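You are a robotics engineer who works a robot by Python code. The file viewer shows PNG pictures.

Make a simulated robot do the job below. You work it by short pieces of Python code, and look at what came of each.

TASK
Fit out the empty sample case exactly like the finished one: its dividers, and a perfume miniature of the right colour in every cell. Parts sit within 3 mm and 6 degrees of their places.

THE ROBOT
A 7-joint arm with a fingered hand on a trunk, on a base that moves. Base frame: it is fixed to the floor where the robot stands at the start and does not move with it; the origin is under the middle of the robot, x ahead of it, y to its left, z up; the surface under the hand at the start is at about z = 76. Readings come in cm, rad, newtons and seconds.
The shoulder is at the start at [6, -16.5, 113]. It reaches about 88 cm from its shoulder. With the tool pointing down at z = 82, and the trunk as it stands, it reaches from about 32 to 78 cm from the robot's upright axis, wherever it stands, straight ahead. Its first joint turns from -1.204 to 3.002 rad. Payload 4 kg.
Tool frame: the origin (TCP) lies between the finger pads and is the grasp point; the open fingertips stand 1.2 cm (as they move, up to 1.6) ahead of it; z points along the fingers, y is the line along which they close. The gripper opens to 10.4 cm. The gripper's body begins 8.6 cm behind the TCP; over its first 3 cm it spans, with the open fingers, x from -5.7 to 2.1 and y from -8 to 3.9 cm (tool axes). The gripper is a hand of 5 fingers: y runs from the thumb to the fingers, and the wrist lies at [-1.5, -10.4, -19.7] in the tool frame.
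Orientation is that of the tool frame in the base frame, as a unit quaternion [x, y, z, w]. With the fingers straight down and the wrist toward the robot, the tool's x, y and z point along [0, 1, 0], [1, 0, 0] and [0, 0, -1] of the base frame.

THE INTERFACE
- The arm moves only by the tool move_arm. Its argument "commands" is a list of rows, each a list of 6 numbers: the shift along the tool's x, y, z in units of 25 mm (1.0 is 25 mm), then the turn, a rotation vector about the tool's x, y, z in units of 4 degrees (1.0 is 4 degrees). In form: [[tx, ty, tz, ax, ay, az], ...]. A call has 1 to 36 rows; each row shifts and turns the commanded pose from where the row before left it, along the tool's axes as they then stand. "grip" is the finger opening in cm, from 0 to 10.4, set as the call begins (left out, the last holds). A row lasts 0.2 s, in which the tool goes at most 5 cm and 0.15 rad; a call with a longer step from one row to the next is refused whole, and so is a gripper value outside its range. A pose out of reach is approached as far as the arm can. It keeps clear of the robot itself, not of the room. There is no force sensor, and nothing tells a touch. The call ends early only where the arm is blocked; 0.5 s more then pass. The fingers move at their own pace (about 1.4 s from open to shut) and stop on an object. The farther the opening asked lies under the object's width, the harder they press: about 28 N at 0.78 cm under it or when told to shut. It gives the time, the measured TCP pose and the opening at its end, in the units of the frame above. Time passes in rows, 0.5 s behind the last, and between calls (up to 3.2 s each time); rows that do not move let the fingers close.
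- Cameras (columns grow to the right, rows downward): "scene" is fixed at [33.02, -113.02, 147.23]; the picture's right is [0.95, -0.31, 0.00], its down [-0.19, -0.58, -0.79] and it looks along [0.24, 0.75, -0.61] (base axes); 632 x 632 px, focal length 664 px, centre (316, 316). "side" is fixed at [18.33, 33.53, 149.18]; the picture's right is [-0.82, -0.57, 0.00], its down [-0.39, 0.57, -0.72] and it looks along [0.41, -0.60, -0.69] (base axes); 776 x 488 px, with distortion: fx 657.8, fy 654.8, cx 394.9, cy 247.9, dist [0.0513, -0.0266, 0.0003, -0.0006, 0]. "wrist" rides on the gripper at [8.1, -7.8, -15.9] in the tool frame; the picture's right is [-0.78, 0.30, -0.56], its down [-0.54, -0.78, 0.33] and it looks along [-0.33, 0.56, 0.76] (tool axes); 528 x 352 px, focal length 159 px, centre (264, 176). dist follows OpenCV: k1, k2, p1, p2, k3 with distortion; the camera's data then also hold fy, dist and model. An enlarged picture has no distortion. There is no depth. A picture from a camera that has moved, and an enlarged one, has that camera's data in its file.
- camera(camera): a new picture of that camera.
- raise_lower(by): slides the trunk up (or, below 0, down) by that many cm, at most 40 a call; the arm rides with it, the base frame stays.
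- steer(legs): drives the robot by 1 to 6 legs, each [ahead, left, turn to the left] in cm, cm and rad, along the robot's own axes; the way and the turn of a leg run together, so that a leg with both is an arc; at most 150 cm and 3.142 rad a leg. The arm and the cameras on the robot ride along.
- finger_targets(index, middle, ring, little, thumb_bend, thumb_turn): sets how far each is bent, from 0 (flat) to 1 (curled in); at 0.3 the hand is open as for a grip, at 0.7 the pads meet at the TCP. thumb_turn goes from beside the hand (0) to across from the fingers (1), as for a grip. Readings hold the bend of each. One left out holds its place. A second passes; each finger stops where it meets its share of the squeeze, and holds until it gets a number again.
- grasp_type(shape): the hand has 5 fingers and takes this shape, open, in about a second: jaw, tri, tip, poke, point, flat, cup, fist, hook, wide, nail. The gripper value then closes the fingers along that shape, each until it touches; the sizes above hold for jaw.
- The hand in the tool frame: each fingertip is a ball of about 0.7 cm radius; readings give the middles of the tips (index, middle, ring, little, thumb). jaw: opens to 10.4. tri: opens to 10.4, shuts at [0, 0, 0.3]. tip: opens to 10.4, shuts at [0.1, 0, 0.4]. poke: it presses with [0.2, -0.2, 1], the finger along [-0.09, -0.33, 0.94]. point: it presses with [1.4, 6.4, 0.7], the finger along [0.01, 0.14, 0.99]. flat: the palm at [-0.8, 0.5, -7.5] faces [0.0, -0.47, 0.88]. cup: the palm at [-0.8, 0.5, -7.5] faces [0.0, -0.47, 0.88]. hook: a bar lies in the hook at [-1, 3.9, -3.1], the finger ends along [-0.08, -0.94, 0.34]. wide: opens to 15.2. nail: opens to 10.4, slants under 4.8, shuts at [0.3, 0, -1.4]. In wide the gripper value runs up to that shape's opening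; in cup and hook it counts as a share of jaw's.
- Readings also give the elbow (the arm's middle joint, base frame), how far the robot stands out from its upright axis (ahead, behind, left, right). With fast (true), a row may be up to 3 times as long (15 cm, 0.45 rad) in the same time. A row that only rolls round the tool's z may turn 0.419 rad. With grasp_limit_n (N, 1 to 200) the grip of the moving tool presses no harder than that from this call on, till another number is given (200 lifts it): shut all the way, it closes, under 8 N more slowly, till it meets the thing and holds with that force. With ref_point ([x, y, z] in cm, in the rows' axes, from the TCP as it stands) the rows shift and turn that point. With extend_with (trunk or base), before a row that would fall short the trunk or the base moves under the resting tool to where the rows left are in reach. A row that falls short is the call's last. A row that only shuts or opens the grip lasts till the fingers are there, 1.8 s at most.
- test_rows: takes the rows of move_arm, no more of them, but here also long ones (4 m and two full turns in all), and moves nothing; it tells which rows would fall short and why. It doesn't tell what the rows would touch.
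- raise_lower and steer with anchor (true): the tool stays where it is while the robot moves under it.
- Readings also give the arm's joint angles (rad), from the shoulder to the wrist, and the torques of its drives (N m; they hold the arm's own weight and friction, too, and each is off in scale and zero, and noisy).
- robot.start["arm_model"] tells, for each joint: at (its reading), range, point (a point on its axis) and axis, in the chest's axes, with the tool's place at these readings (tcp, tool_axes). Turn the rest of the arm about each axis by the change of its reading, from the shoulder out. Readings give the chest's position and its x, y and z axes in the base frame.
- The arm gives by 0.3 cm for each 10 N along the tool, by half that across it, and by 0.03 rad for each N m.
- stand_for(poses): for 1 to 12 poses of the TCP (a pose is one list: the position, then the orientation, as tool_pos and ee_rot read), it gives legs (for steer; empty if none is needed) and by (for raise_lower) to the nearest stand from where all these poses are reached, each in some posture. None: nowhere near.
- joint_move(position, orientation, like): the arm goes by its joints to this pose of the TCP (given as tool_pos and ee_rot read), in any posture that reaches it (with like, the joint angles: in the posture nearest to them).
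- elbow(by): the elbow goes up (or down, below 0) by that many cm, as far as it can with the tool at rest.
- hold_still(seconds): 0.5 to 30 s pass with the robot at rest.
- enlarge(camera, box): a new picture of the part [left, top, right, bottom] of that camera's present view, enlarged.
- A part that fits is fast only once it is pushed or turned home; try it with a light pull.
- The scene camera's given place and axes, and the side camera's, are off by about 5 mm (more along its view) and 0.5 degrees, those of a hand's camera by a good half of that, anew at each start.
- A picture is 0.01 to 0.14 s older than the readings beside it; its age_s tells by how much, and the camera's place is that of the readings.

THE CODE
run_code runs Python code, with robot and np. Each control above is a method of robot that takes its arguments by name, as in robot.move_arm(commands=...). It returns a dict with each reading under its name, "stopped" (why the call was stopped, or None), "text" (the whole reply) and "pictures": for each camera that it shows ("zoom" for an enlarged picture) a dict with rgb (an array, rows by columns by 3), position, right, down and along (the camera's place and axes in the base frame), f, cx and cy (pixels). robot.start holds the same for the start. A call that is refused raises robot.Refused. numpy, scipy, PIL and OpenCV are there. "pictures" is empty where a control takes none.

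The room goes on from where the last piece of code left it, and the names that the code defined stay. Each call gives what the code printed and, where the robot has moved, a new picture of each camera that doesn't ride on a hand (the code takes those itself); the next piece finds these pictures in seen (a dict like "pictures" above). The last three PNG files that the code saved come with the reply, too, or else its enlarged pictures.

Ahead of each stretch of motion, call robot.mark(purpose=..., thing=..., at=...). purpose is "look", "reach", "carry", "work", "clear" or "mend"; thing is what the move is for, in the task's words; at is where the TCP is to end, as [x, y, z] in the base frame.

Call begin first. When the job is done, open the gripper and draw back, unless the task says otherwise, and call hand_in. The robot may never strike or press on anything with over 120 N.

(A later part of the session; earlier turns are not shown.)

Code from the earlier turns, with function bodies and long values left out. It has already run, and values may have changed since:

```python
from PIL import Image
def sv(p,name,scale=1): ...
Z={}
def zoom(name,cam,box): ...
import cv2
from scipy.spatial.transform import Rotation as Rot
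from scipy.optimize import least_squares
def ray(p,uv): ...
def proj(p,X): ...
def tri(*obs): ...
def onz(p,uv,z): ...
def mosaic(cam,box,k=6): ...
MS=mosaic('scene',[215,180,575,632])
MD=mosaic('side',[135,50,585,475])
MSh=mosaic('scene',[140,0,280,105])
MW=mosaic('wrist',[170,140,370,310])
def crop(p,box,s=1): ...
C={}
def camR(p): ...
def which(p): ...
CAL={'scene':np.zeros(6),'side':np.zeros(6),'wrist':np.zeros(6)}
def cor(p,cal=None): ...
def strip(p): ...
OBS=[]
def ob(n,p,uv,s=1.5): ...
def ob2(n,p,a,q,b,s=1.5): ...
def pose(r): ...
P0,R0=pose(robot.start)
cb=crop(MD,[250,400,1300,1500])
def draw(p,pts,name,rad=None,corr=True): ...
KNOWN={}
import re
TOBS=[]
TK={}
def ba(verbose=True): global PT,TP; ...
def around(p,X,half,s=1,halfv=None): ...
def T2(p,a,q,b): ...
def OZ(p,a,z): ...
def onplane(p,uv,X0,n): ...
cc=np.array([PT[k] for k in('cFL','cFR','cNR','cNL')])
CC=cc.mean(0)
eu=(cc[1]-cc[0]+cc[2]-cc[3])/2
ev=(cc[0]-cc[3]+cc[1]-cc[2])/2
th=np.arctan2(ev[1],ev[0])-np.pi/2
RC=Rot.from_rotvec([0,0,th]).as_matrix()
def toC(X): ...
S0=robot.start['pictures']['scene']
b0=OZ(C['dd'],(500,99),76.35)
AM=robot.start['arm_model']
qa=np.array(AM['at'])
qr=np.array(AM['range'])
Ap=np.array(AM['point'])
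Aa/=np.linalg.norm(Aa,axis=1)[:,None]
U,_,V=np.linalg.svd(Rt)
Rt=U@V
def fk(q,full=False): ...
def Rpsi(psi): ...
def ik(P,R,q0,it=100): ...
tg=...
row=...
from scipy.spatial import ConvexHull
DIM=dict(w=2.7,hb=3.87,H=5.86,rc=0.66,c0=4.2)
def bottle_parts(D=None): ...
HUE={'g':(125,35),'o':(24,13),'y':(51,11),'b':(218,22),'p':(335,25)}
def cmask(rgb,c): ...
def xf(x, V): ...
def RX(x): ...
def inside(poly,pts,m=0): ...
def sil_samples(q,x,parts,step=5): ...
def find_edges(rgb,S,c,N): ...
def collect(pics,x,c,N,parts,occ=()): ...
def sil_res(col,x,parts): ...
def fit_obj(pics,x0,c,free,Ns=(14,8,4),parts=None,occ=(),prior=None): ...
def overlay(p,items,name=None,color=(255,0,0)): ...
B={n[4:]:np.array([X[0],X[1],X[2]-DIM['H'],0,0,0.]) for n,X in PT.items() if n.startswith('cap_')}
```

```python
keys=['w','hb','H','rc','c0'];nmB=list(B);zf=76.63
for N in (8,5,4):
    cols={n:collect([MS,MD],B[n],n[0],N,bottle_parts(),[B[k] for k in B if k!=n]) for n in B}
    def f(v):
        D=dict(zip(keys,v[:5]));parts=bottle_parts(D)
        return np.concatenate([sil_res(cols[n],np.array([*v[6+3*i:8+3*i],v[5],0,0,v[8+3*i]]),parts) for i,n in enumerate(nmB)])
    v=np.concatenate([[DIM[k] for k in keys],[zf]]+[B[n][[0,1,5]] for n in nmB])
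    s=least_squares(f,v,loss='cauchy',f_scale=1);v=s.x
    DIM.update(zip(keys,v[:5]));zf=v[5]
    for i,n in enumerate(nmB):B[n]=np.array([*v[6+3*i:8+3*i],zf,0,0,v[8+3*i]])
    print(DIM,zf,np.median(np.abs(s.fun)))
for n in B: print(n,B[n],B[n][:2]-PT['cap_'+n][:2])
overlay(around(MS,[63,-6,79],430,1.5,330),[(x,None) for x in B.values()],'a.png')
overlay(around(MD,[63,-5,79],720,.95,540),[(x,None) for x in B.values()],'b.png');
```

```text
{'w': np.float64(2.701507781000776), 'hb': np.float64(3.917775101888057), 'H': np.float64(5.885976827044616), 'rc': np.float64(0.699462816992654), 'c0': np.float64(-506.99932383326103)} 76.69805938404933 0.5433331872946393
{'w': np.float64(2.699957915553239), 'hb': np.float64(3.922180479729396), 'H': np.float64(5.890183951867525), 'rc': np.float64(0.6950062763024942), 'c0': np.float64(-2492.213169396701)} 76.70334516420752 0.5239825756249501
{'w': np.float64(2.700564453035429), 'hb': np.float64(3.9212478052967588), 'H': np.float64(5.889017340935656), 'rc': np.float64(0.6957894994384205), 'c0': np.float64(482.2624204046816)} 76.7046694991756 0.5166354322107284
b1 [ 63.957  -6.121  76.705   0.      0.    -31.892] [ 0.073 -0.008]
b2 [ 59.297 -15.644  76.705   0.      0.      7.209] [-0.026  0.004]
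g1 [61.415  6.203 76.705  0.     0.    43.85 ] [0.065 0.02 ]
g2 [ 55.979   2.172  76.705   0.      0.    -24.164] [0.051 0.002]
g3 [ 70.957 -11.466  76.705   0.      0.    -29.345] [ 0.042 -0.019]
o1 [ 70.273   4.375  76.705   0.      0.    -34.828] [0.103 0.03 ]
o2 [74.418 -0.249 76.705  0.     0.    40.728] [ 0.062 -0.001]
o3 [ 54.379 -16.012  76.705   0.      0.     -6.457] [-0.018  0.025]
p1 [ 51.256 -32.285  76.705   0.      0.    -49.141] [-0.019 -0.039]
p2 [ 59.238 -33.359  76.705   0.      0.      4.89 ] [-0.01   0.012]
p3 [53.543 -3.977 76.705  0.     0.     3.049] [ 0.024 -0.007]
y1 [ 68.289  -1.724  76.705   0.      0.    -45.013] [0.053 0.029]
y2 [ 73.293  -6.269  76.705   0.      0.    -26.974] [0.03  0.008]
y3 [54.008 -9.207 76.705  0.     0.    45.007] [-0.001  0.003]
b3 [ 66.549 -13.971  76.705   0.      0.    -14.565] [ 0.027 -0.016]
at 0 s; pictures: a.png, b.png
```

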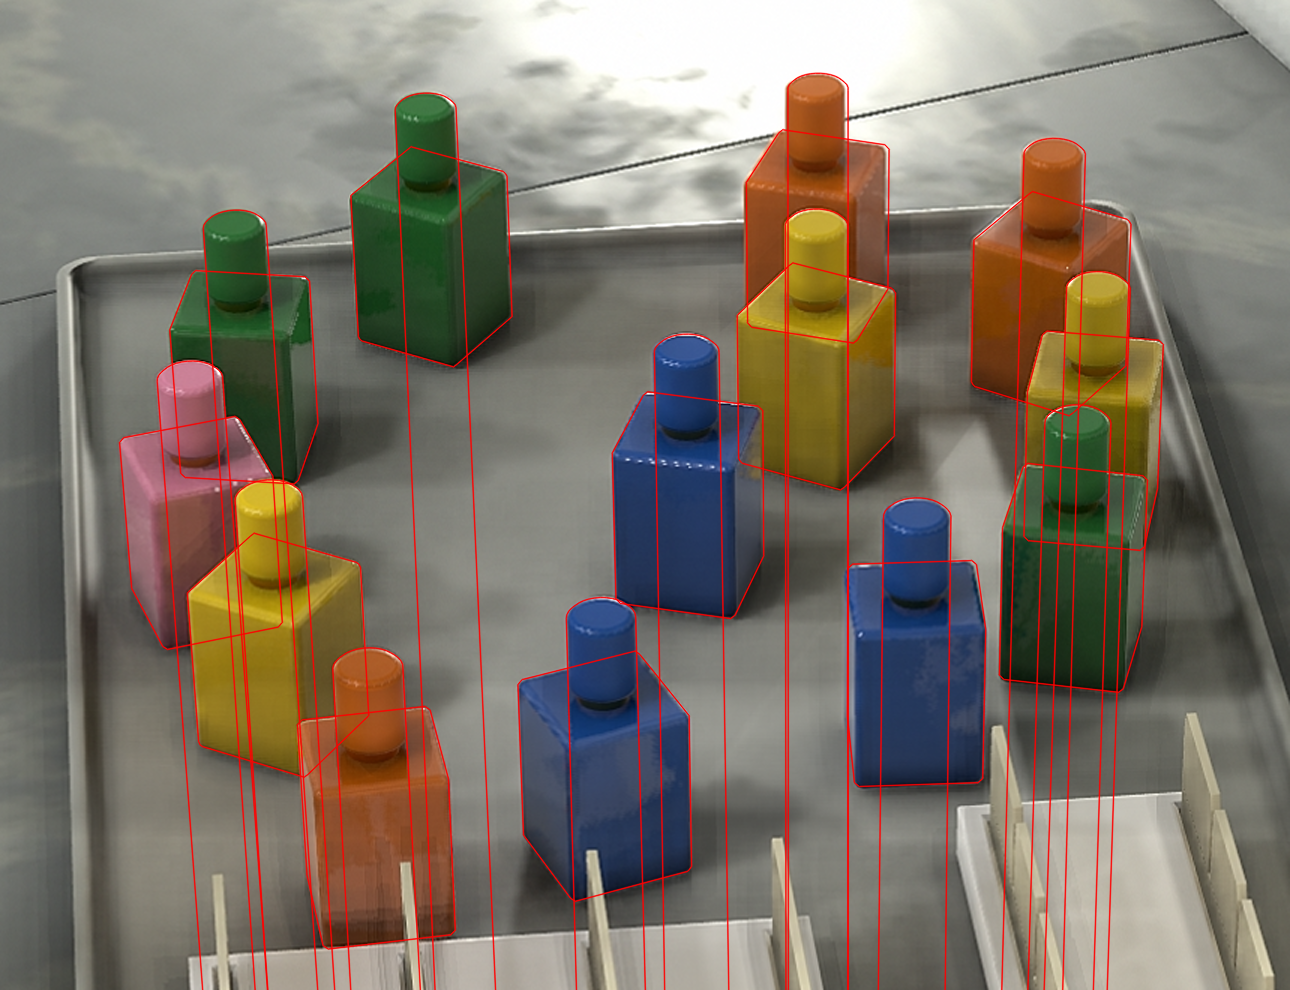

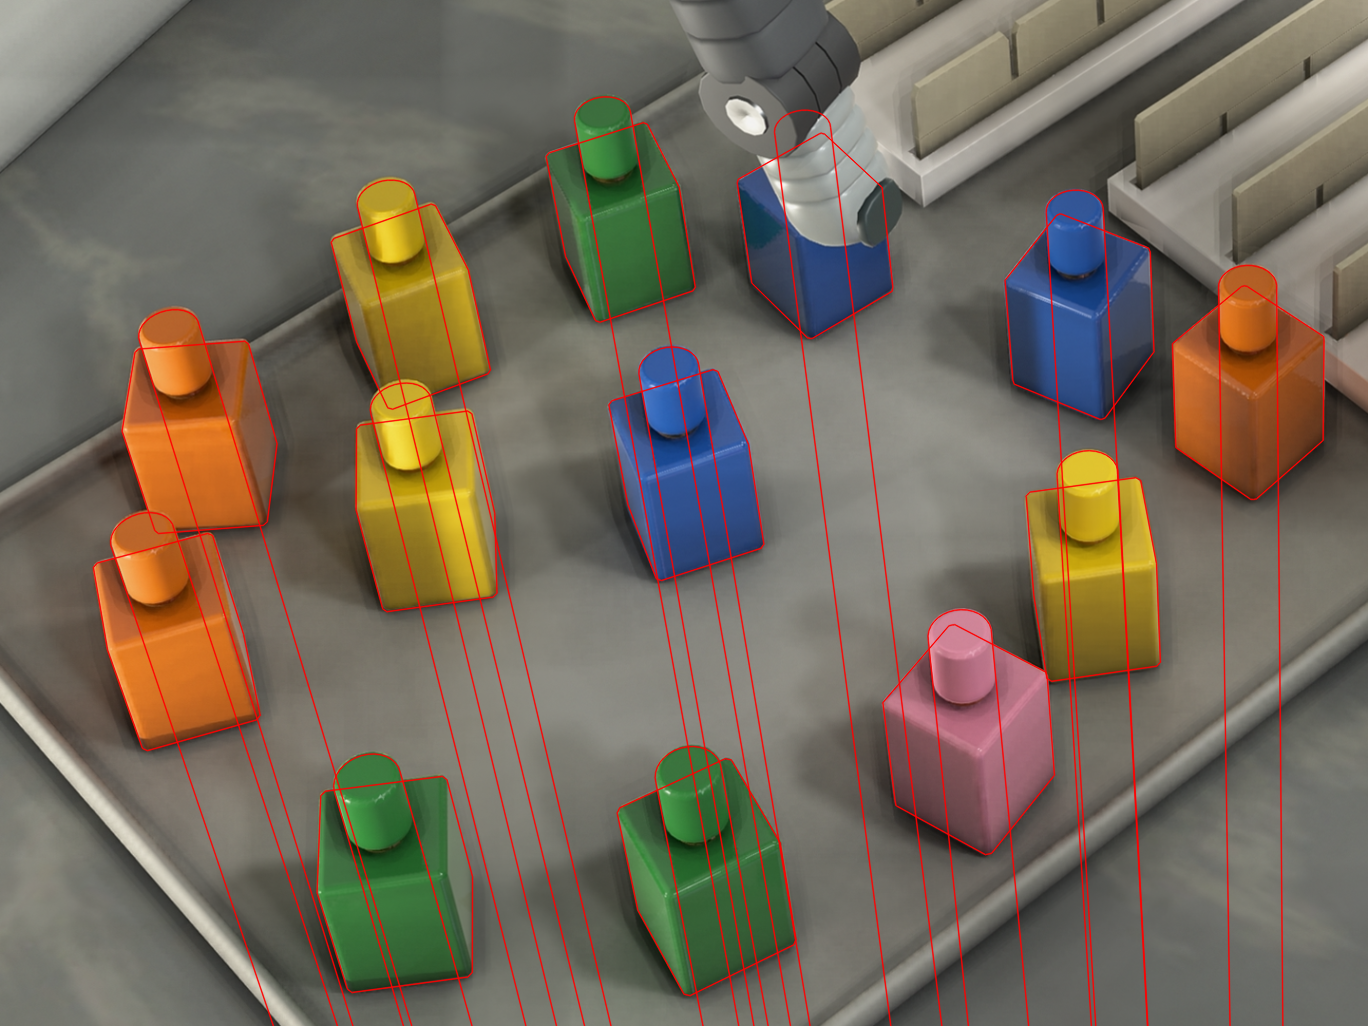

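```python
DIM['c0']=4.25
for n in B:
    B[n],info,_=fit_obj([MS,MD],B[n],n[0],[0,1,5],Ns=(5,4),occ=[B[k] for k in B if k!=n]);print(n,B[n],info)
LOG=[]
def st(r,show=True):
    global LAST
    LAST=r;LOG.append({k:v for k,v in r.items() if k!='pictures'})
    P,R=pose(r);psi=np.degrees(np.arctan2(R[1,1],R[0,1]));tilt=np.degrees(R[:2,2])
    if show:print('t',r['time_s'],'P',P,'psi %.2f'%psi,'zdir',tilt,'open',r['opening'],'stopped',r['stopped'],'\n q',r['joint angles'],'tau',r['joint torques'],'\n tips',r['fingertips'],r['bend'])
    return r
robot.mark(purpose='reach',thing='long divider',at=[65.3,-26.2,80.0])
r=st(robot.steer(legs=[[0,-17,0],[8,-3,0]]));print(r['text'])
r=st(robot.grasp_type(shape='tip'));print(r['text'])
```

```text
b1 [ 63.956  -6.121  76.705   0.      0.    -31.86 ] {'n': [72, 107], 'inl': 165, 'med': 0.36}
b2 [ 59.294 -15.64   76.705   0.      0.      6.91 ] {'n': [80, 91], 'inl': 163, 'med': 0.57}
g1 [61.423  6.196 76.705  0.     0.    43.949] {'n': [88, 99], 'inl': 165, 'med': 0.57}
g2 [ 55.981   2.17   76.705   0.      0.    -24.126] {'n': [51, 132], 'inl': 158, 'med': 0.55}
g3 [ 70.958 -11.47   76.705   0.      0.    -29.414] {'n': [71, 91], 'inl': 141, 'med': 0.5}
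o1 [ 70.285   4.369  76.705   0.      0.    -34.709] {'n': [51, 115], 'inl': 107, 'med': 0.63}
o2 [74.463 -0.285 76.705  0.     0.    40.2  ] {'n': [66, 89], 'inl': 105, 'med': 0.69}
o3 [ 54.379 -16.011  76.705   0.      0.     -6.476] {'n': [79, 124], 'inl': 193, 'med': 0.43}
p1 [ 51.255 -32.285  76.705   0.      0.    -49.131] {'n': [121, 99], 'inl': 188, 'med': 0.59}
p2 [ 59.239 -33.362  76.705   0.      0.      4.887] {'n': [119, 119], 'inl': 213, 'med': 0.37}
p3 [53.542 -3.968 76.705  0.     0.     2.631] {'n': [73, 129], 'inl': 194, 'med': 0.46}
y1 [ 68.298  -1.735  76.705   0.      0.    -45.158] {'n': [91, 98], 'inl': 161, 'med': 0.59}
y2 [ 73.297  -6.272  76.705   0.      0.    -26.975] {'n': [57, 96], 'inl': 111, 'med': 0.67}
y3 [54.004 -9.201 76.705  0.     0.    45.053] {'n': [89, 116], 'inl': 183, 'med': 0.35}
b3 [ 66.543 -13.977  76.705   0.      0.    -14.092] {'n': [103, 49], 'inl': 124, 'med': 0.84}
t 2.8 P [ 59.95 -13.85 109.41] psi 0.16 zdir [-0.162  0.162] open 10.35 stopped None 
 q [1.944, 0.37, -1.501, 1.806, -1.824, 1.6, -1.716] tau [16.25, 0.73, 9.95, -1.13, -0.69, 0.09, 0.0] 
 tips [[0.63, 5.84, 0.32], [-1.12, 5.94, 0.34], [-2.83, 5.88, 0.06], [-4.3, 5.73, -1.93], [0.03, -5.83, 0.14]] [0.3, 0.3, 0.3, 0.3, 0.3, 0.97]
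time_s: 2.8
tool_pos: [59.95, -13.85, 109.41]
ee_rot: [0.706, 0.708, 0.0, -0.002]
opening: 10.35
shape: jaw
bend: [0.3, 0.3, 0.3, 0.3, 0.3, 0.97]
fingertips: [[0.63, 5.84, 0.32], [-1.12, 5.94, 0.34], [-2.83, 5.88, 0.06], [-4.3, 5.73, -1.93], [0.03, -5.83, 0.14]]
joint angles: [1.944, 0.37, -1.501, 1.806, -1.824, 1.6, -1.716]
joint torques: [16.25, 0.73, 9.95, -1.13, -0.69, 0.09, 0.0]
elbow: [44.37, -46.71, 125.06]
trunk travel left (down, up): [-62.5, 28.5]
robot x, y, heading: [8.18, -19.92, 0.002]
stands out: [59.5, 24.0, 24.0, 33.0]
chest position: [8.46, -19.93, 113.0]
chest axes: [[1.0, 0.004, -0.0031], [-0.0039, 1.0, 0.0015], [0.0031, -0.0015, 1.0]]
t 3.7 P [ 59.96 -13.83 109.43] psi 0.16 zdir [-0.081  0.081] open 9.76 stopped None 
 q [1.944, 0.37, -1.501, 1.806, -1.824, 1.599, -1.716] tau [15.45, 0.72, 9.67, -1.39, -0.73, -0.01, -0.05] 
 tips [[-0.02, 5.8, 0.24], [-0.94, -0.3, -4.26], [-2.6, -0.65, -5.03], [-3.72, -0.89, -5.52], [0.03, -5.83, 0.14]] [0.31, 0.9, 0.92, 0.92, 0.33, 0.97]
time_s: 3.7
tool_pos: [59.96, -13.83, 109.43]
ee_rot: [0.706, 0.708, 0.0, -0.001]
opening: 9.76
shape: tip
bend: [0.31, 0.9, 0.92, 0.92, 0.33, 0.97]
fingertips: [[-0.02, 5.8, 0.24], [-0.94, -0.3, -4.26], [-2.6, -0.65, -5.03], [-3.72, -0.89, -5.52], [0.03, -5.83, 0.14]]
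joint angles: [1.944, 0.37, -1.501, 1.806, -1.824, 1.599, -1.716]
joint torques: [15.45, 0.72, 9.67, -1.39, -0.73, -0.01, -0.05]
elbow: [44.15, -46.46, 125.18]
trunk travel left (down, up): [-62.5, 28.5]
robot x, y, heading: [8.22, -19.94, 0.002]
stands out: [58.6, 24.0, 24.0, 33.0]
chest position: [8.46, -19.94, 113.0]
chest axes: [[1.0, 0.004, -0.0027], [-0.004, 1.0, 0.0014], [0.0027, -0.0014, 1.0]]
at 4 s; pictures: scene, side
```

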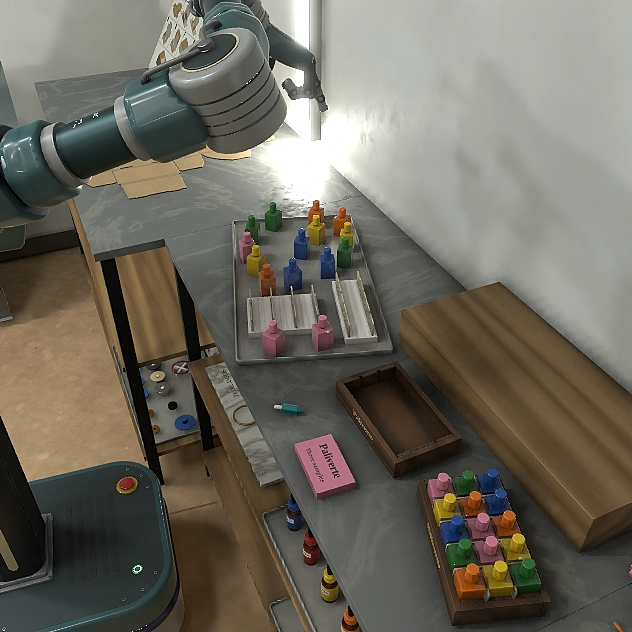

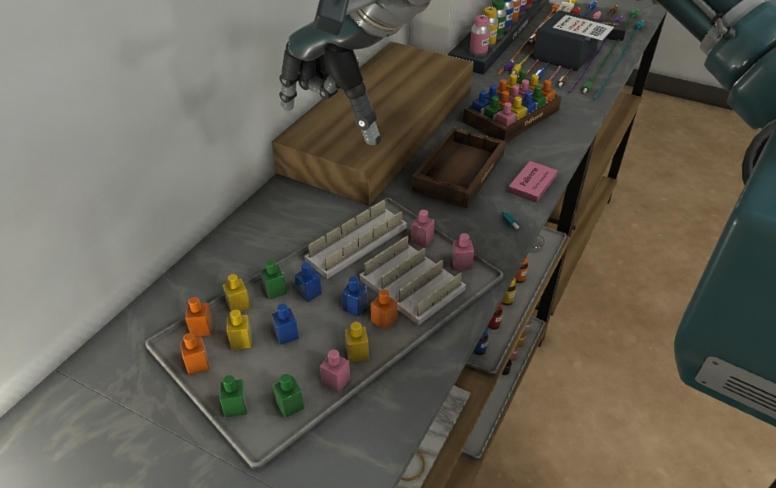

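```python
def shot(cam,X,half=None,k=6):
    """six-fold picture round the world point X; half in cm"""
    if cam=='wrist': p=robot.camera(camera='wrist')['pictures']['wrist']
    else: p=robot.start['pictures'][cam]
    q=cor(p);u,v=proj(q,X)
    if cam=='side':
        a,b=(u-p['cx'])/p['f'],(v-p['cy'])/p['f'];r2=a*a+b*b;d=1+.0513*r2-.0266*r2*r2
    tw,th={'scene':(105,105),'side':(129,81),'wrist':(88,58)}[cam]
    if half is None:
        H,W=p['rgb'].shape[:2]
        if cam=='side':u,v=p['cx']+a*d*p['f'],p['cy']+b*d*p['fy']
        l=int(np.clip(round(u-tw/2),0,W-tw));t=int(np.clip(round(v-th/2),0,H-th))
        z=robot.enlarge(camera=cam,box=[l,t,l+tw,t+th])['pictures']['zoom'];z['cam']=cam;return z
    h=half*p['f']/((np.array(X)-q['position'])@q['along'])
    return mosaic(cam,[int(u-h),int(v-h),int(u+h),int(v+h)])
P1,R1=pose(LAST);L1=LAST
H1d=mosaic('side',[270,5,420,160]);H1s=mosaic('scene',[235,15,340,120])
W1=mosaic('wrist',[130,130,370,300])
tips1=P1+np.array(LAST['fingertips'])@R1.T
draw(H1d,tips1,'a.png',.7);draw(H1s,tips1,'b.png',.7);draw(W1,list(PT[k] for k in PT if not k.startswith('t0'))+list(tips1),'c.png')
```

```text
at 10 s; pictures: a.png, b.png, c.png
```

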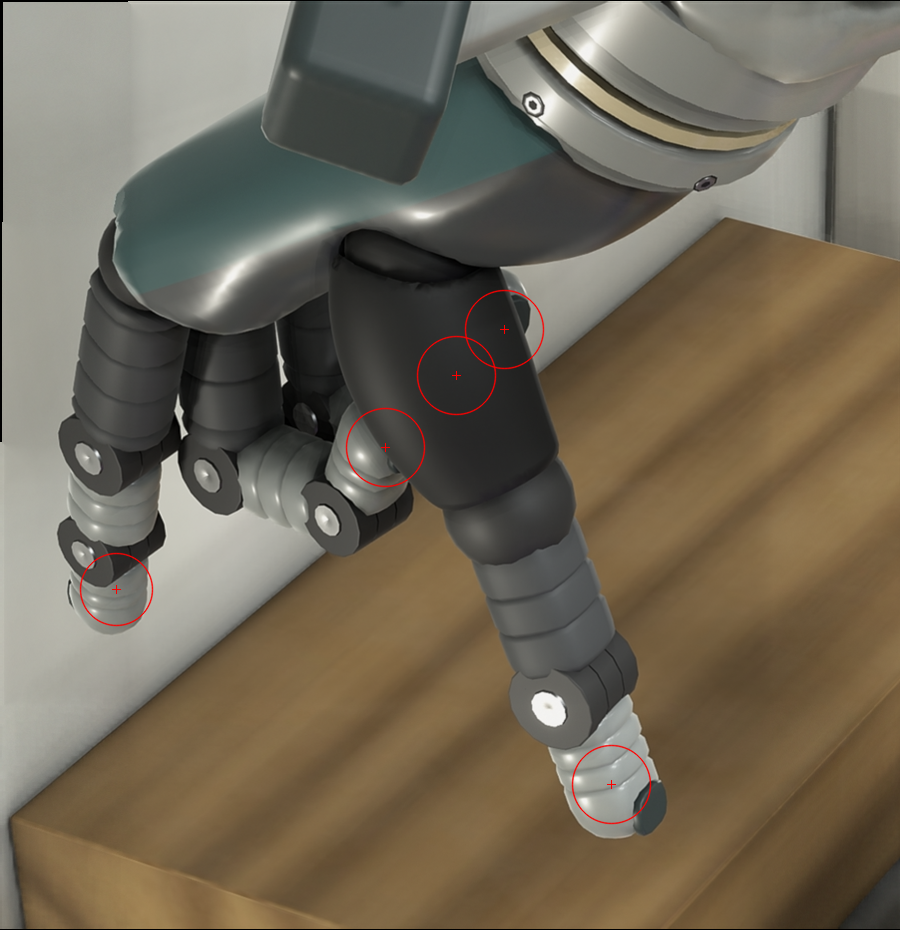

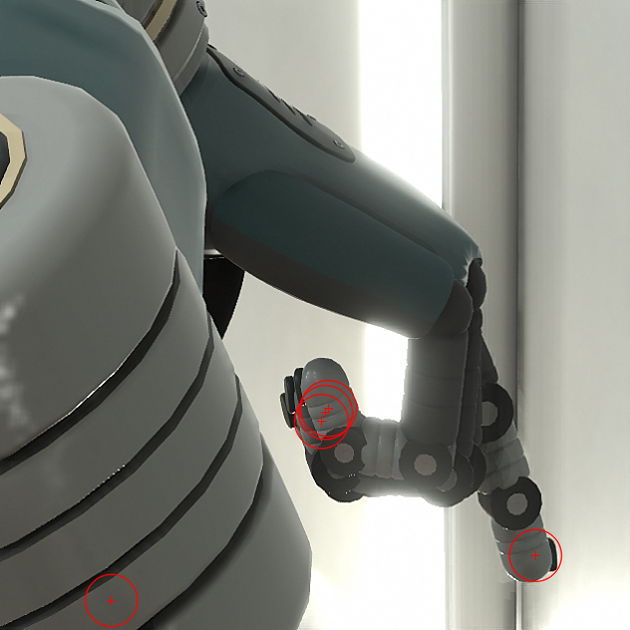

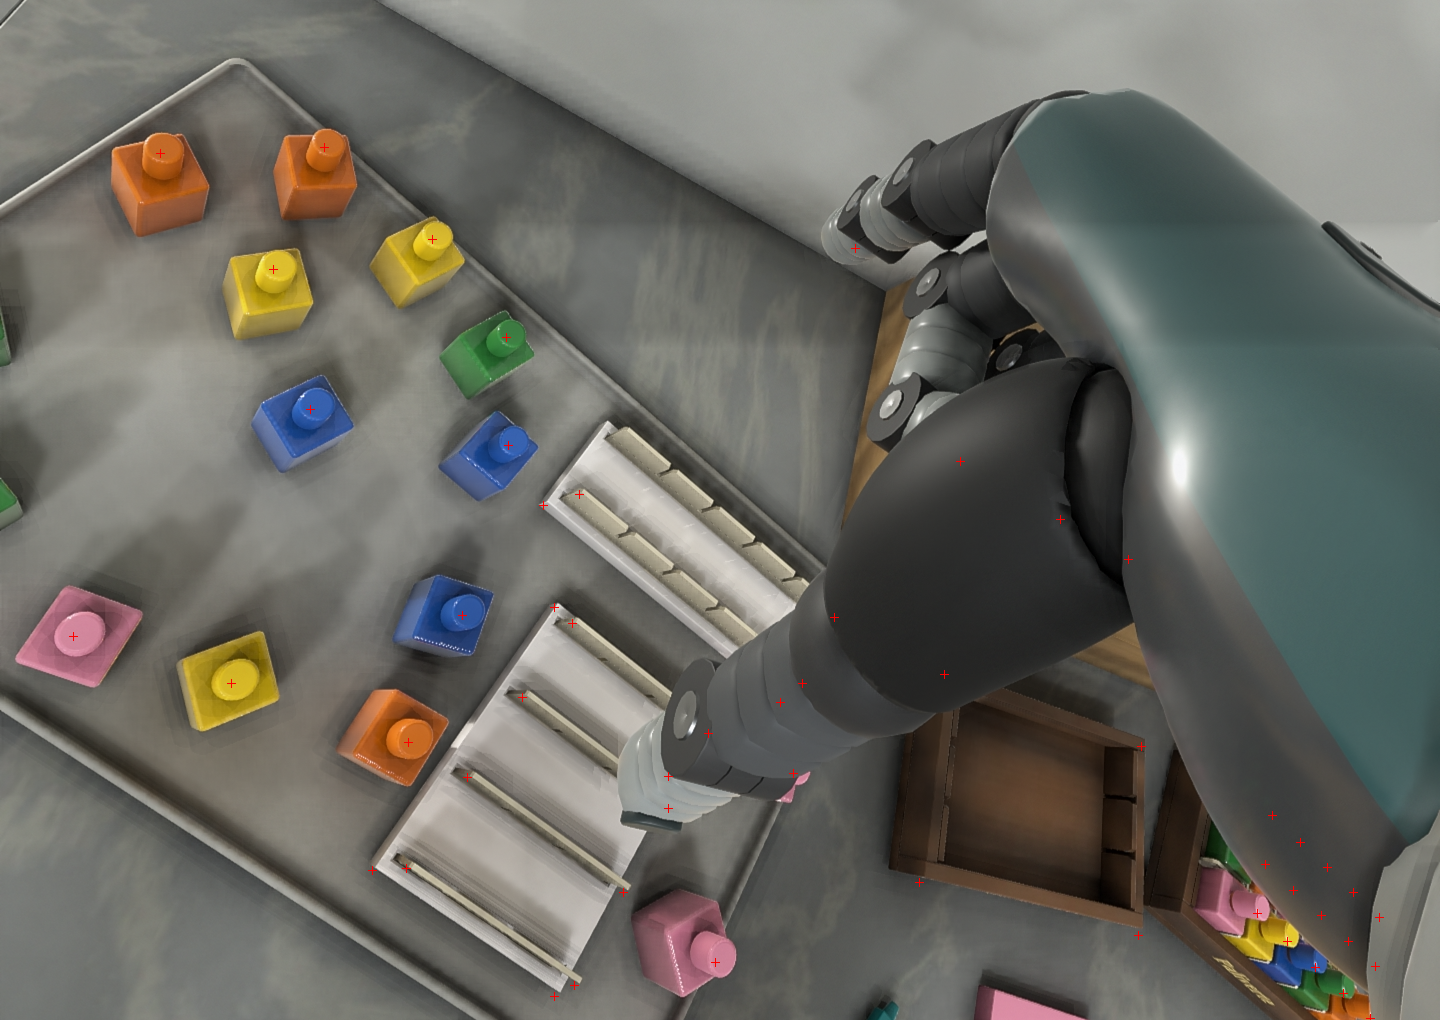

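```python
r=robot.camera(camera='wrist');print({k:v for k,v in r.items() if k not in('pictures','text')})
from scipy.sparse import lil_matrix
POSES={0:(P0,R0),1:(P1,R1)}
MW['pid']=0;W1['pid']=1
def shift_fit(p,x,c,occ,parts=None,Ns=(14,6,4)):
    parts=parts or bottle_parts();p2=dict(p);d=np.zeros(2)
    for N in Ns:
        col=collect([p2],x,c,N,parts,occ)
        if not col or len(col[0][1])<15:return None
        q,S,E=col[0];r0=sil_res(col,x,parts)
        s=least_squares(lambda v:r0+S[:,6:8]@v,np.zeros(2),loss='cauchy',f_scale=max(1,N/5));d+=s.x
        p2=dict(p,cx=p['cx']+d[0],cy=p['cy']+d[1])
    inl=np.abs(s.fun)<1.5;ev_=np.linalg.eigvalsh(S[inl,6:8].T@S[inl,6:8]) if inl.sum()>2 else [0]
    return d,inl.sum(),ev_[0],inl.mean()
def auto_ob(p,names=None,verbose=False):
    q=cor(p);H,W=p['rgb'].shape[:2]
    for n in names or B:
        X=B[n][:3]+[0,0,3.];uv=proj(q,X)
        if not(0<uv[0]<W and 0<uv[1]<H):continue
        o=shift_fit(p,B[n],n[0],[B[k] for k in B if k!=n])
        if verbose:print(n,o)
        if o and o[2]>7 and o[3]>.6: ob('mid_'+n,p,uv+o[0]-.5,.7 if o[2]>15 else 1.2)
OBS[:]=[o for o in OBS if not o[0].startswith('cap_')]
for o in OBS:
    if o[1]['cam']=='wrist':o[1]['pid']=0
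MD1=mosaic('side',[265,195,395,300])
for p in (MS,MD,MW,W1): auto_ob(p,verbose=p is W1)
auto_ob(MD1,['b3'])
PLANES=[('mid_',.015),('fin_',.02),('rk_',.03),('c[FN]',.03),(r's\d',.04),(r'l\d',.04)]
def tob(n,p,uv,pid,s=1.5): TOBS.append((n,strip(p),np.array(uv,float)+.5,s,pid))
DP={}
def ba(verbose=True,st_=.07,sr_=.15):
    global PT,TP
    nm=sorted({o[0] for o in OBS});nm=[n for n in nm if n in KNOWN or sum(o[0]==n for o in OBS)>1]
    X0=[KNOWN[n][0] if n in KNOWN else tri(*[(cor(o[1]),o[2]) for o in OBS if o[0]==n])[0] for n in nm]
    ix={n:i for i,n in enumerate(nm)};obs=[o for o in OBS if o[0] in ix]
    tn=sorted({o[0] for o in TOBS});tn=[n for n in tn if n in TK or sum(o[0]==n for o in TOBS)>1];tix={n:i for i,n in enumerate(tn)};tobs=[o for o in TOBS if o[0] in tix]
    pids=sorted(POSES);pix={k:i for i,k in enumerate(pids)};PP=np.array([POSES[k][0] for k in pids]);RR=np.array([POSES[k][1] for k in pids])
    T0=[]
    for n in tn:
        oo=[]
        for o in tobs:
            if o[0]==n:
                q=cor(o[1]);P,R=POSES[o[4]]
                q=dict(q,position=(q['position']-P)@R,right=q['right']@R,down=q['down']@R,along=q['along']@R);oo.append((q,o[2]))
        T0.append(TK[n][0] if n in TK else tri(*oo)[0])
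    groups=[([ix[n] for n in nm if re.match(g,n)],s) for g,s in PLANES]
    allo=obs+tobs
    Rn=np.array([camR(o[1]) for o in allo]);Pn=np.array([o[1]['position'] for o in allo],float)
    ci=np.array([['scene','side','wrist'].index(o[1]['cam']) for o in allo]);isw=ci==2
    wp=np.array([pix[o[1]['pid']] for o in allo if o[1]['cam']=='wrist'],int)
    xn=np.array([[(o[2][0]-o[1]['cx'])/o[1]['f'],(o[2][1]-o[1]['cy'])/o[1]['f']] for o in allo]);w=np.array([o[1]['f']/o[3] for o in allo])
    pi=np.array([ix[o[0]] for o in obs]);ti=np.array([tix[o[0]] for o in tobs],int);tp=np.array([pix[o[4]] for o in tobs],int)
    sig=np.array([[.4,.4,.7,.35,.35,.35]]*2+[[.2,.2,.3,.2,.2,.2]]);sp=np.array([st_]*3+[sr_]*3)
    a=18+3*len(nm);b=a+3*len(tn)
    def un(x): return x[:18].reshape(3,6),x[18:a].reshape(-1,3),x[a:b].reshape(-1,3),x[b:].reshape(-1,6)
    def rep(x):
        c,X,T,D=un(x);dR=Rot.from_rotvec(np.radians(c[:,3:])).as_matrix();pR=Rot.from_rotvec(np.radians(D[:,3:])).as_matrix()
        XX=np.vstack([X[pi],PP[tp]+D[tp,:3]+np.einsum('nij,nj->ni',(pR@RR)[tp],T[ti])]) if len(ti) else X[pi]
        XX[isw]=PP[wp]+np.einsum('nji,nj->ni',pR[wp],XX[isw]-PP[wp]-D[wp,:3])
        Y=np.einsum('nji,nj->ni',Rn,XX-Pn)-c[ci,:3];Y=np.einsum('nji,nj->ni',dR[ci],Y)
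        return (Y[:,:2]/Y[:,2:]-xn)*w[:,None]
    def res(x):
        c,X,T,D=un(x);r=[rep(x).ravel(),(c/sig).ravel(),(D/sp).ravel()]
        for n,(K,s) in KNOWN.items():
            if n in ix:r.append((X[ix[n]]-K)/s)
        for n,(K,s) in TK.items():
            if n in tix:r.append((T[tix[n]]-K)/s)
        for g,s in groups:
            if g:r.append((X[g,2]-X[g,2].mean())/s)
        return np.concatenate(r)
    x0=np.concatenate([CAL['scene'],CAL['side'],CAL['wrist'],np.ravel(X0),np.ravel(T0),np.zeros(6*len(pids))])
    s=least_squares(res,x0,loss='soft_l1',f_scale=2)
    c,X,T,D=un(s.x)
    for i,k in enumerate(['scene','side','wrist']):CAL[k]=c[i].copy()
    PT=dict(zip(nm,X));TP=dict(zip(tn,T));r=rep(s.x);DP.update(zip(pids,D))
    for n in B:
        if 'mid_'+n in PT:B[n][:3]=PT['mid_'+n]-[0,0,3.]
    cov=np.linalg.inv(s.jac.T@s.jac);sd=np.sqrt(np.diag(cov))
    if verbose:
        print(c);print('rms',np.sqrt((r**2).mean()),'cFL',PT['cFL'],'sd',sd[18+3*ix['cFL']:21+3*ix['cFL']]);print('pose deltas\n',D);print(TP)
        for o,e in zip(allo,r):
            if np.linalg.norm(e)>2.5:print(o[0],o[1]['cam'],e*o[3])
for n,a in [('cNL',(1143,925)),('cNR',(1145,739)),('cFL',(922,874)),('rk_c',(376,864)),('rk_d',(561,990)),('rk_e',(558,604)),('rk_a',(546,503)),('s1n',(579,979)),('s2n',(628,886))]: ob(n,W1,a,2)
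tob('scrW',cb,(625,225),0);tob('scrD',cb,(868,309),0);tob('scrW',H1d,(532,104),1);tob('scrD',H1d,(705,183),1)
tob('scrS',MSh,(239,22),0);tob('scrS',H1s,(202,9),1);tob('bk1',MSh,(429,67),0);tob('bk1',H1s,(339,145),1)
for n in KNOWN:KNOWN[n]=(KNOWN[n][0],.15)
ba()
sv(MD1,'a.png')
```

```text
{'stopped': None, 'taken': ''}
b1 (array([ 3.72 , -2.959]), np.int64(28), np.float64(12.34543155698543), np.float64(0.875))
b2 (array([ 5.136, -4.133]), np.int64(34), np.float64(14.480563327565866), np.float64(0.918918918918919))
g3 (array([ 3.316, -3.321]), np.int64(33), np.float64(15.238956212599307), np.float64(0.7333333333333333))
o1 (array([ 2.375, -2.117]), np.int64(29), np.float64(11.867513683428783), np.float64(0.9354838709677419))
o2 (array([ 1.69 , -2.671]), np.int64(53), np.float64(23.04725671072576), np.float64(1.0))
o3 (array([ 6.822, -3.923]), np.int64(33), np.float64(14.736664209791577), np.float64(0.825))
p1 (array([ 5.657, -5.272]), np.int64(58), np.float64(26.634840185501293), np.float64(0.9830508474576272))
p2 None
p3 (array([ 5.832, -2.391]), np.int64(68), np.float64(25.82766706160977), np.float64(1.0))
y1 (array([ 4.274, -2.539]), np.int64(42), np.float64(19.149458549987223), np.float64(0.9767441860465116))
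y2 (array([ 3.553, -3.382]), np.int64(41), np.float64(19.20151091953831), np.float64(0.9111111111111111))
y3 (array([ 6.54 , -3.705]), np.int64(48), np.float64(14.07401254397183), np.float64(0.7741935483870968))
b3 (array([ 3.881, -3.385]), np.int64(33), np.float64(14.6674565679228), np.float64(0.7674418604651163))
[[-0.044 -0.138 -1.342  0.093 -0.207 -0.145]
 [-0.055  0.153  0.494  0.191  0.057 -0.372]
 [ 0.071 -0.081  0.2   -0.057  0.25  -0.062]]
rms 3.2339918911866468 cFL [ 57.683 -45.149  79.377] sd [0.131 0.221 0.154]
pose deltas
 [[ 0.039 -0.028 -0.024 -0.041 -0.131  0.045]
 [-0.022  0.023  0.024 -0.078  0.123 -0.085]]
{'bk1': array([ -2.974,  -0.125, -11.633]), 'scrD': array([ -0.776,  -7.398, -11.228]), 'scrS': array([-13.827,  -6.138, -17.438]), 'scrW': array([  1.088,  -5.45 , -12.708])}
scrS scene [  0.895 -83.518]
scrS scene [-0.776  5.182]
at 13 s; pictures: a.png
```

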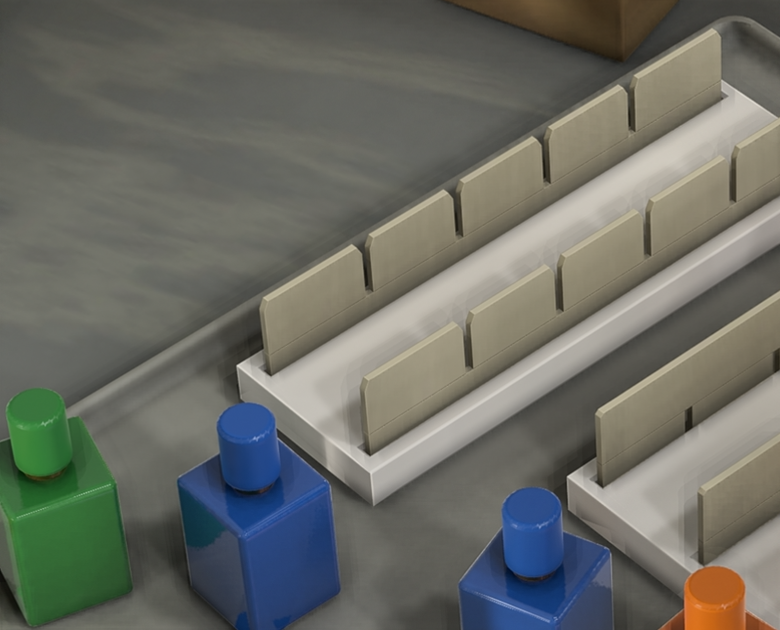

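```python
TOBS[:]=[o for o in TOBS if o[0]!='scrS']
ob('l2f',MD1,(266,297),2);ob('l2f',C['sd'],(1035,140),2);ob('l1f',MD1,(366,377),2)
ba()
def upd_case():
    global CC,RC,TH
    cc=np.array([PT[k] for k in('cFL','cFR','cNR','cNL')]);CC=cc.mean(0)
    ev=(cc[0]-cc[3]+cc[1]-cc[2])/2;TH=np.degrees(np.arctan2(ev[1],ev[0]))-90;RC=Rot.from_rotvec([0,0,np.radians(TH)]).as_matrix()
    print('case',CC,TH)
upd_case()
def divpose(n):
    a,b=PT[n+'f'],PT[n+'n'];d=a-b
    return (a+b)/2,np.degrees(np.arctan2(d[1],d[0]))-90,np.linalg.norm(d)
for n in('l1','l2','s1','s2','s3','s4'):print(n,divpose(n))
from scipy.spatial.transform import Slerp
def rows_from(P,R,poses):
    rows=[]
    for Pn,Rn in poses:
        rows.append(list(R.T@(Pn-P)/2.5)+list(np.degrees(Rot.from_matrix(R.T@Rn).as_rotvec())/4));P,R=Pn,Rn
    return [[float(v) for v in r] for r in rows]
def plan(P,R,wps,rad=3.,vmax=3.2,acc=1.1,wmax=6.5,rot_span=None,vend=None):
    """wps: list of points, last one (point,R). Rounded corners, smooth speed; the turn runs over rot_span (fractions of the way)."""
    Rend=wps[-1][1];pts=[np.array(P,float)]+[np.array(w,float) for w in wps[:-1]]+[np.array(wps[-1][0],float)]
    rads=rad if np.ndim(rad) else [rad]*len(pts)
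    cur=[pts[0]]
    for i in range(1,len(pts)-1):
        a,b,c=pts[i-1:i+2];la,lc=np.linalg.norm(a-b),np.linalg.norm(c-b)
        ra,rc=(rads[i-1] if np.ndim(rads[i-1]) else (rads[i-1],rads[i-1]))
        ra=min(ra,la*(1 if i==1 else .5));rc=min(rc,lc*(1 if i==len(pts)-2 else .5))
        A=b+(a-b)/la*ra;Cc=b+(c-b)/lc*rc
        cur+=[(1-t)**2*A+2*t*(1-t)*b+t*t*Cc for t in np.linspace(0,1,21)]
    cur.append(pts[-1]);cur=np.array(cur)
    s=np.r_[0,np.cumsum(np.linalg.norm(np.diff(cur,axis=0),axis=1))];L=max(s[-1],1e-6)
    ss=np.linspace(0,L,600);X=np.stack([np.interp(ss,s,cur[:,k]) for k in range(3)],1)
    rv=Rot.from_matrix(Rend@R.T).as_rotvec();ang=np.degrees(np.linalg.norm(rv))
    s0,s1=(0,L) if rot_span is None else (rot_span[0],L-rot_span[1])
    u=np.clip((ss-s0)/(s1-s0),0,1);fr=.5*u+.5*(3*u*u-2*u**3);ds=ss[1]
    v=np.minimum(vmax,wmax/np.maximum(np.gradient(fr*ang,ds),1e-6))
    T=np.gradient(X,ds,axis=0);k=np.linalg.norm(np.gradient(T,ds,axis=0),axis=1)
    v=np.minimum(v,np.maximum(np.sqrt(acc*1.2/np.maximum(k,1e-6)),.8))
    if vend: v=np.where(ss>L-vend[0],np.minimum(v,vend[1]),v)
    v[0]=v[-1]=0
    for i in range(1,600):v[i]=min(v[i],np.sqrt(v[i-1]**2+2*acc*ds))
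    for i in range(598,-1,-1):v[i]=min(v[i],np.sqrt(v[i+1]**2+2*acc*.7*ds))
    t=np.r_[0,np.cumsum(2*ds/(v[1:]+v[:-1]))];n=max(1,int(np.ceil(t[-1])))
    tt=np.arange(1,n+1)/n*t[-1]
    return [(np.array([np.interp(x,t,X[:,k]) for k in range(3)]),Rot.from_rotvec(rv*np.interp(x,t,fr)).as_matrix()@R) for x in tt]
CMD=list(pose(LAST))
def go(wps,grip=None,lim=None,test=False,pre=0,**kw):
    poses=[(CMD[0],CMD[1])]*pre+plan(CMD[0],CMD[1],wps,**kw);rows=rows_from(CMD[0],CMD[1],poses)
    assert len(rows)<=36,len(rows)
    if test:
        r=robot.test_rows(commands=rows);print(len(rows),r['text']);return r
    a={}
    if grip is not None:a['grip']=grip
    if lim is not None:a['grasp_limit_n']=lim
    r=robot.move_arm(commands=rows,**a);CMD[0],CMD[1]=poses[-1];st(r)
    P,R=pose(r);print(' rows',len(rows),'err',P-CMD[0],np.degrees(Rot.from_matrix(R@CMD[1].T).as_rotvec()))
    if r['stopped']:print(r['text'])
    return r
def test_seq(seq):
    r=robot.test_rows(commands=rows_from(CMD[0],CMD[1],[(np.array(P,float),Rpsi(ps)) for P,ps in seq]));print(r['text'])
test_seq([([69.2,-27.2,80],-11.4),([65.5,-53,86],7.3),([65.5,-53,80],7.3),([65.3,-26.5,80],-11.4)])
test_seq([([60.5,-25.4,80],-11.4),([64.5,-57.6,85],-82.7),([64.5,-57.6,80],-82.7)])
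test_seq([([49.7,-23.3,80],-11.4),([63.4,-48.4,85],-82.7),([63.4,-48.4,80],-82.7)])
```

```text
[[-0.168 -0.249 -1.164  0.07  -0.156 -0.169]
 [-0.041  0.113  0.555  0.15   0.02  -0.364]
 [ 0.1   -0.08   0.215 -0.038  0.178 -0.04 ]]
rms 0.3639603429493193 cFL [ 57.688 -45.028  79.387] sd [0.131 0.217 0.153]
pose deltas
 [[ 0.021 -0.019  0.019 -0.049 -0.139  0.07 ]
 [-0.004  0.011 -0.017 -0.031  0.135 -0.105]]
{'bk1': array([ -2.15 ,   0.024, -11.413]), 'scrD': array([ -0.7  ,  -7.441, -11.264]), 'scrW': array([  1.146,  -5.489, -12.73 ])}
case [ 64.058 -53.058  79.393] 7.382982432636922
l1 (array([ 65.368, -26.37 ,  80.114]), np.float64(-11.2926061018495), np.float64(15.684704033195134))
l2 (array([ 69.263, -27.141,  80.118]), np.float64(-11.334379237101885), np.float64(15.667005401385758))
s1 (array([ 49.728, -23.273,  80.092]), np.float64(-11.330851199520808), np.float64(8.858792828298748))
s2 (array([ 53.338, -23.975,  80.102]), np.float64(-11.417967490496508), np.float64(8.854914927156617))
s3 (array([ 56.959, -24.708,  80.106]), np.float64(-11.161490124548564), np.float64(8.844807326284734))
s4 (array([ 60.574, -25.416,  80.112]), np.float64(-11.46172159043708), np.float64(8.839446792310381))
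every row is in reach
fingertips at the last pose, as now bent (base frame): [[70.8, -27.5, 79.8], [64.6, -27.2, 84.7], [63.9, -28.7, 85.6], [63.6, -29.8, 86.2], [59.2, -25.2, 79.8]]
every row is in reach
fingertips at the last pose, as now bent (base frame): [[65.1, -63.2, 79.8], [63.4, -57.2, 84.7], [61.8, -57.1, 85.6], [60.6, -57.1, 86.2], [63.6, -51.5, 79.8]]
every row is in reach
fingertips at the last pose, as now bent (base frame): [[64.0, -54.0, 79.8], [62.3, -48.1, 84.7], [60.6, -47.9, 85.6], [59.4, -47.9, 86.2], [62.4, -42.3, 79.8]]
at 16 s; pictures: scene, side
```

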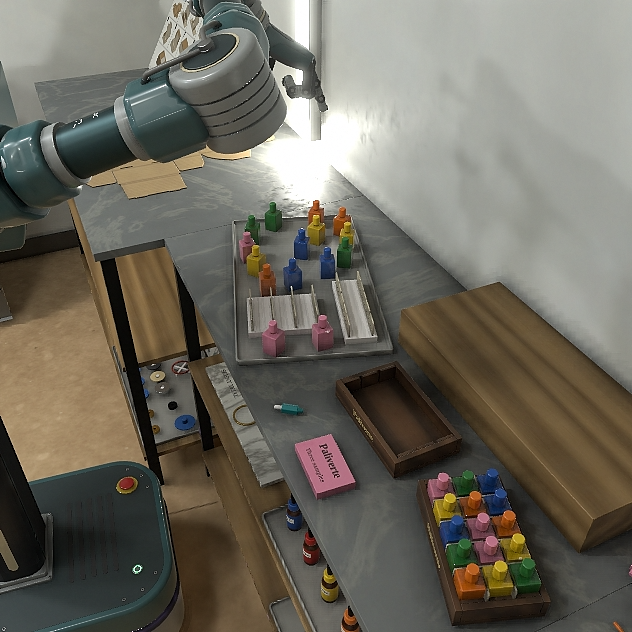

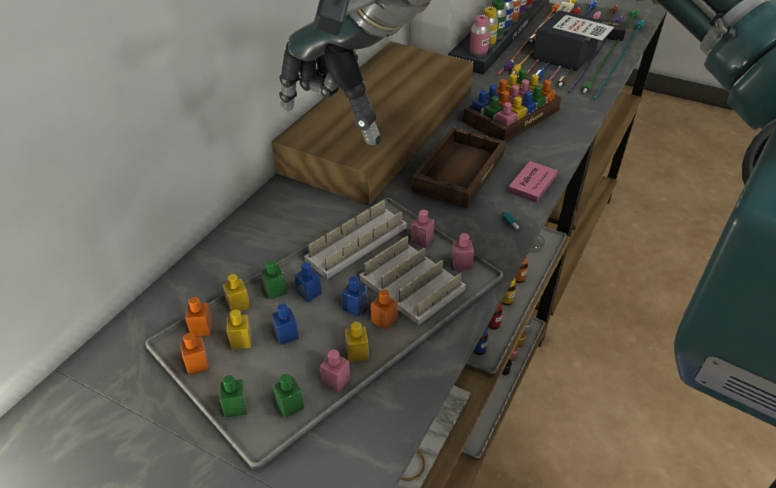

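```python
D2,ps2,_=divpose('l2')
robot.mark(purpose='reach',thing='long divider',at=[float(D2[0]),float(D2[1]),79.8])
r=go([[D2[0],D2[1],89],([D2[0],D2[1],82.6],Rpsi(ps2))],grip=1.8,rad=5,rot_span=(0,4))
def look(X,half=None,cams=('scene','side','wrist')):
    global PID
    r=st(robot.hold_still(seconds=.5),False);PID=max(POSES)+1;POSES[PID]=pose(r)
    out={c:shot(c,X,half) for c in cams}
    for p in out.values():p['pid']=PID
    return out
V=look([D2[0],D2[1],83],7)
P,R=POSES[PID];tips=P+np.array(LAST['fingertips'])@R.T;print(P,LAST['fingertips'],LAST['opening'])
for c,n,s in zip(V,'abc',(1.8,1.8,1.8)):
    p=V[c];draw(crop(p,[0,0,9999,9999],s),[tips[0],tips[4]],n+'.png',.7)
V2=V
```

```text
t 19.6 P [ 68.9  -26.78  82.61] psi -11.03 zdir [-0.057  0.25 ] open 1.76 stopped None 
 q [1.504, 0.592, -1.792, 1.71, -2.334, 1.229, -1.606] tau [17.48, 1.1, 10.23, 0.47, -0.74, 0.16, -0.01] 
 tips [[0.03, 1.49, 0.44], [-0.97, -0.43, -4.7], [-2.52, -0.71, -5.49], [-3.62, -0.88, -6.13], [0.01, -1.71, 0.35]] [0.63, 0.93, 0.95, 0.96, 0.63, 1.0]
 rows 15 err [-0.363  0.361  0.01 ] [0.25  0.057 0.3  ]
[ 68.92 -26.8   82.61] [[0.03, 1.49, 0.44], [-0.97, -0.43, -4.7], [-2.52, -0.71, -5.49], [-3.62, -0.88, -6.13], [0.01, -1.71, 0.35]] 1.76
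at 20 s; pictures: scene, side, a.png, b.png, c.png
```

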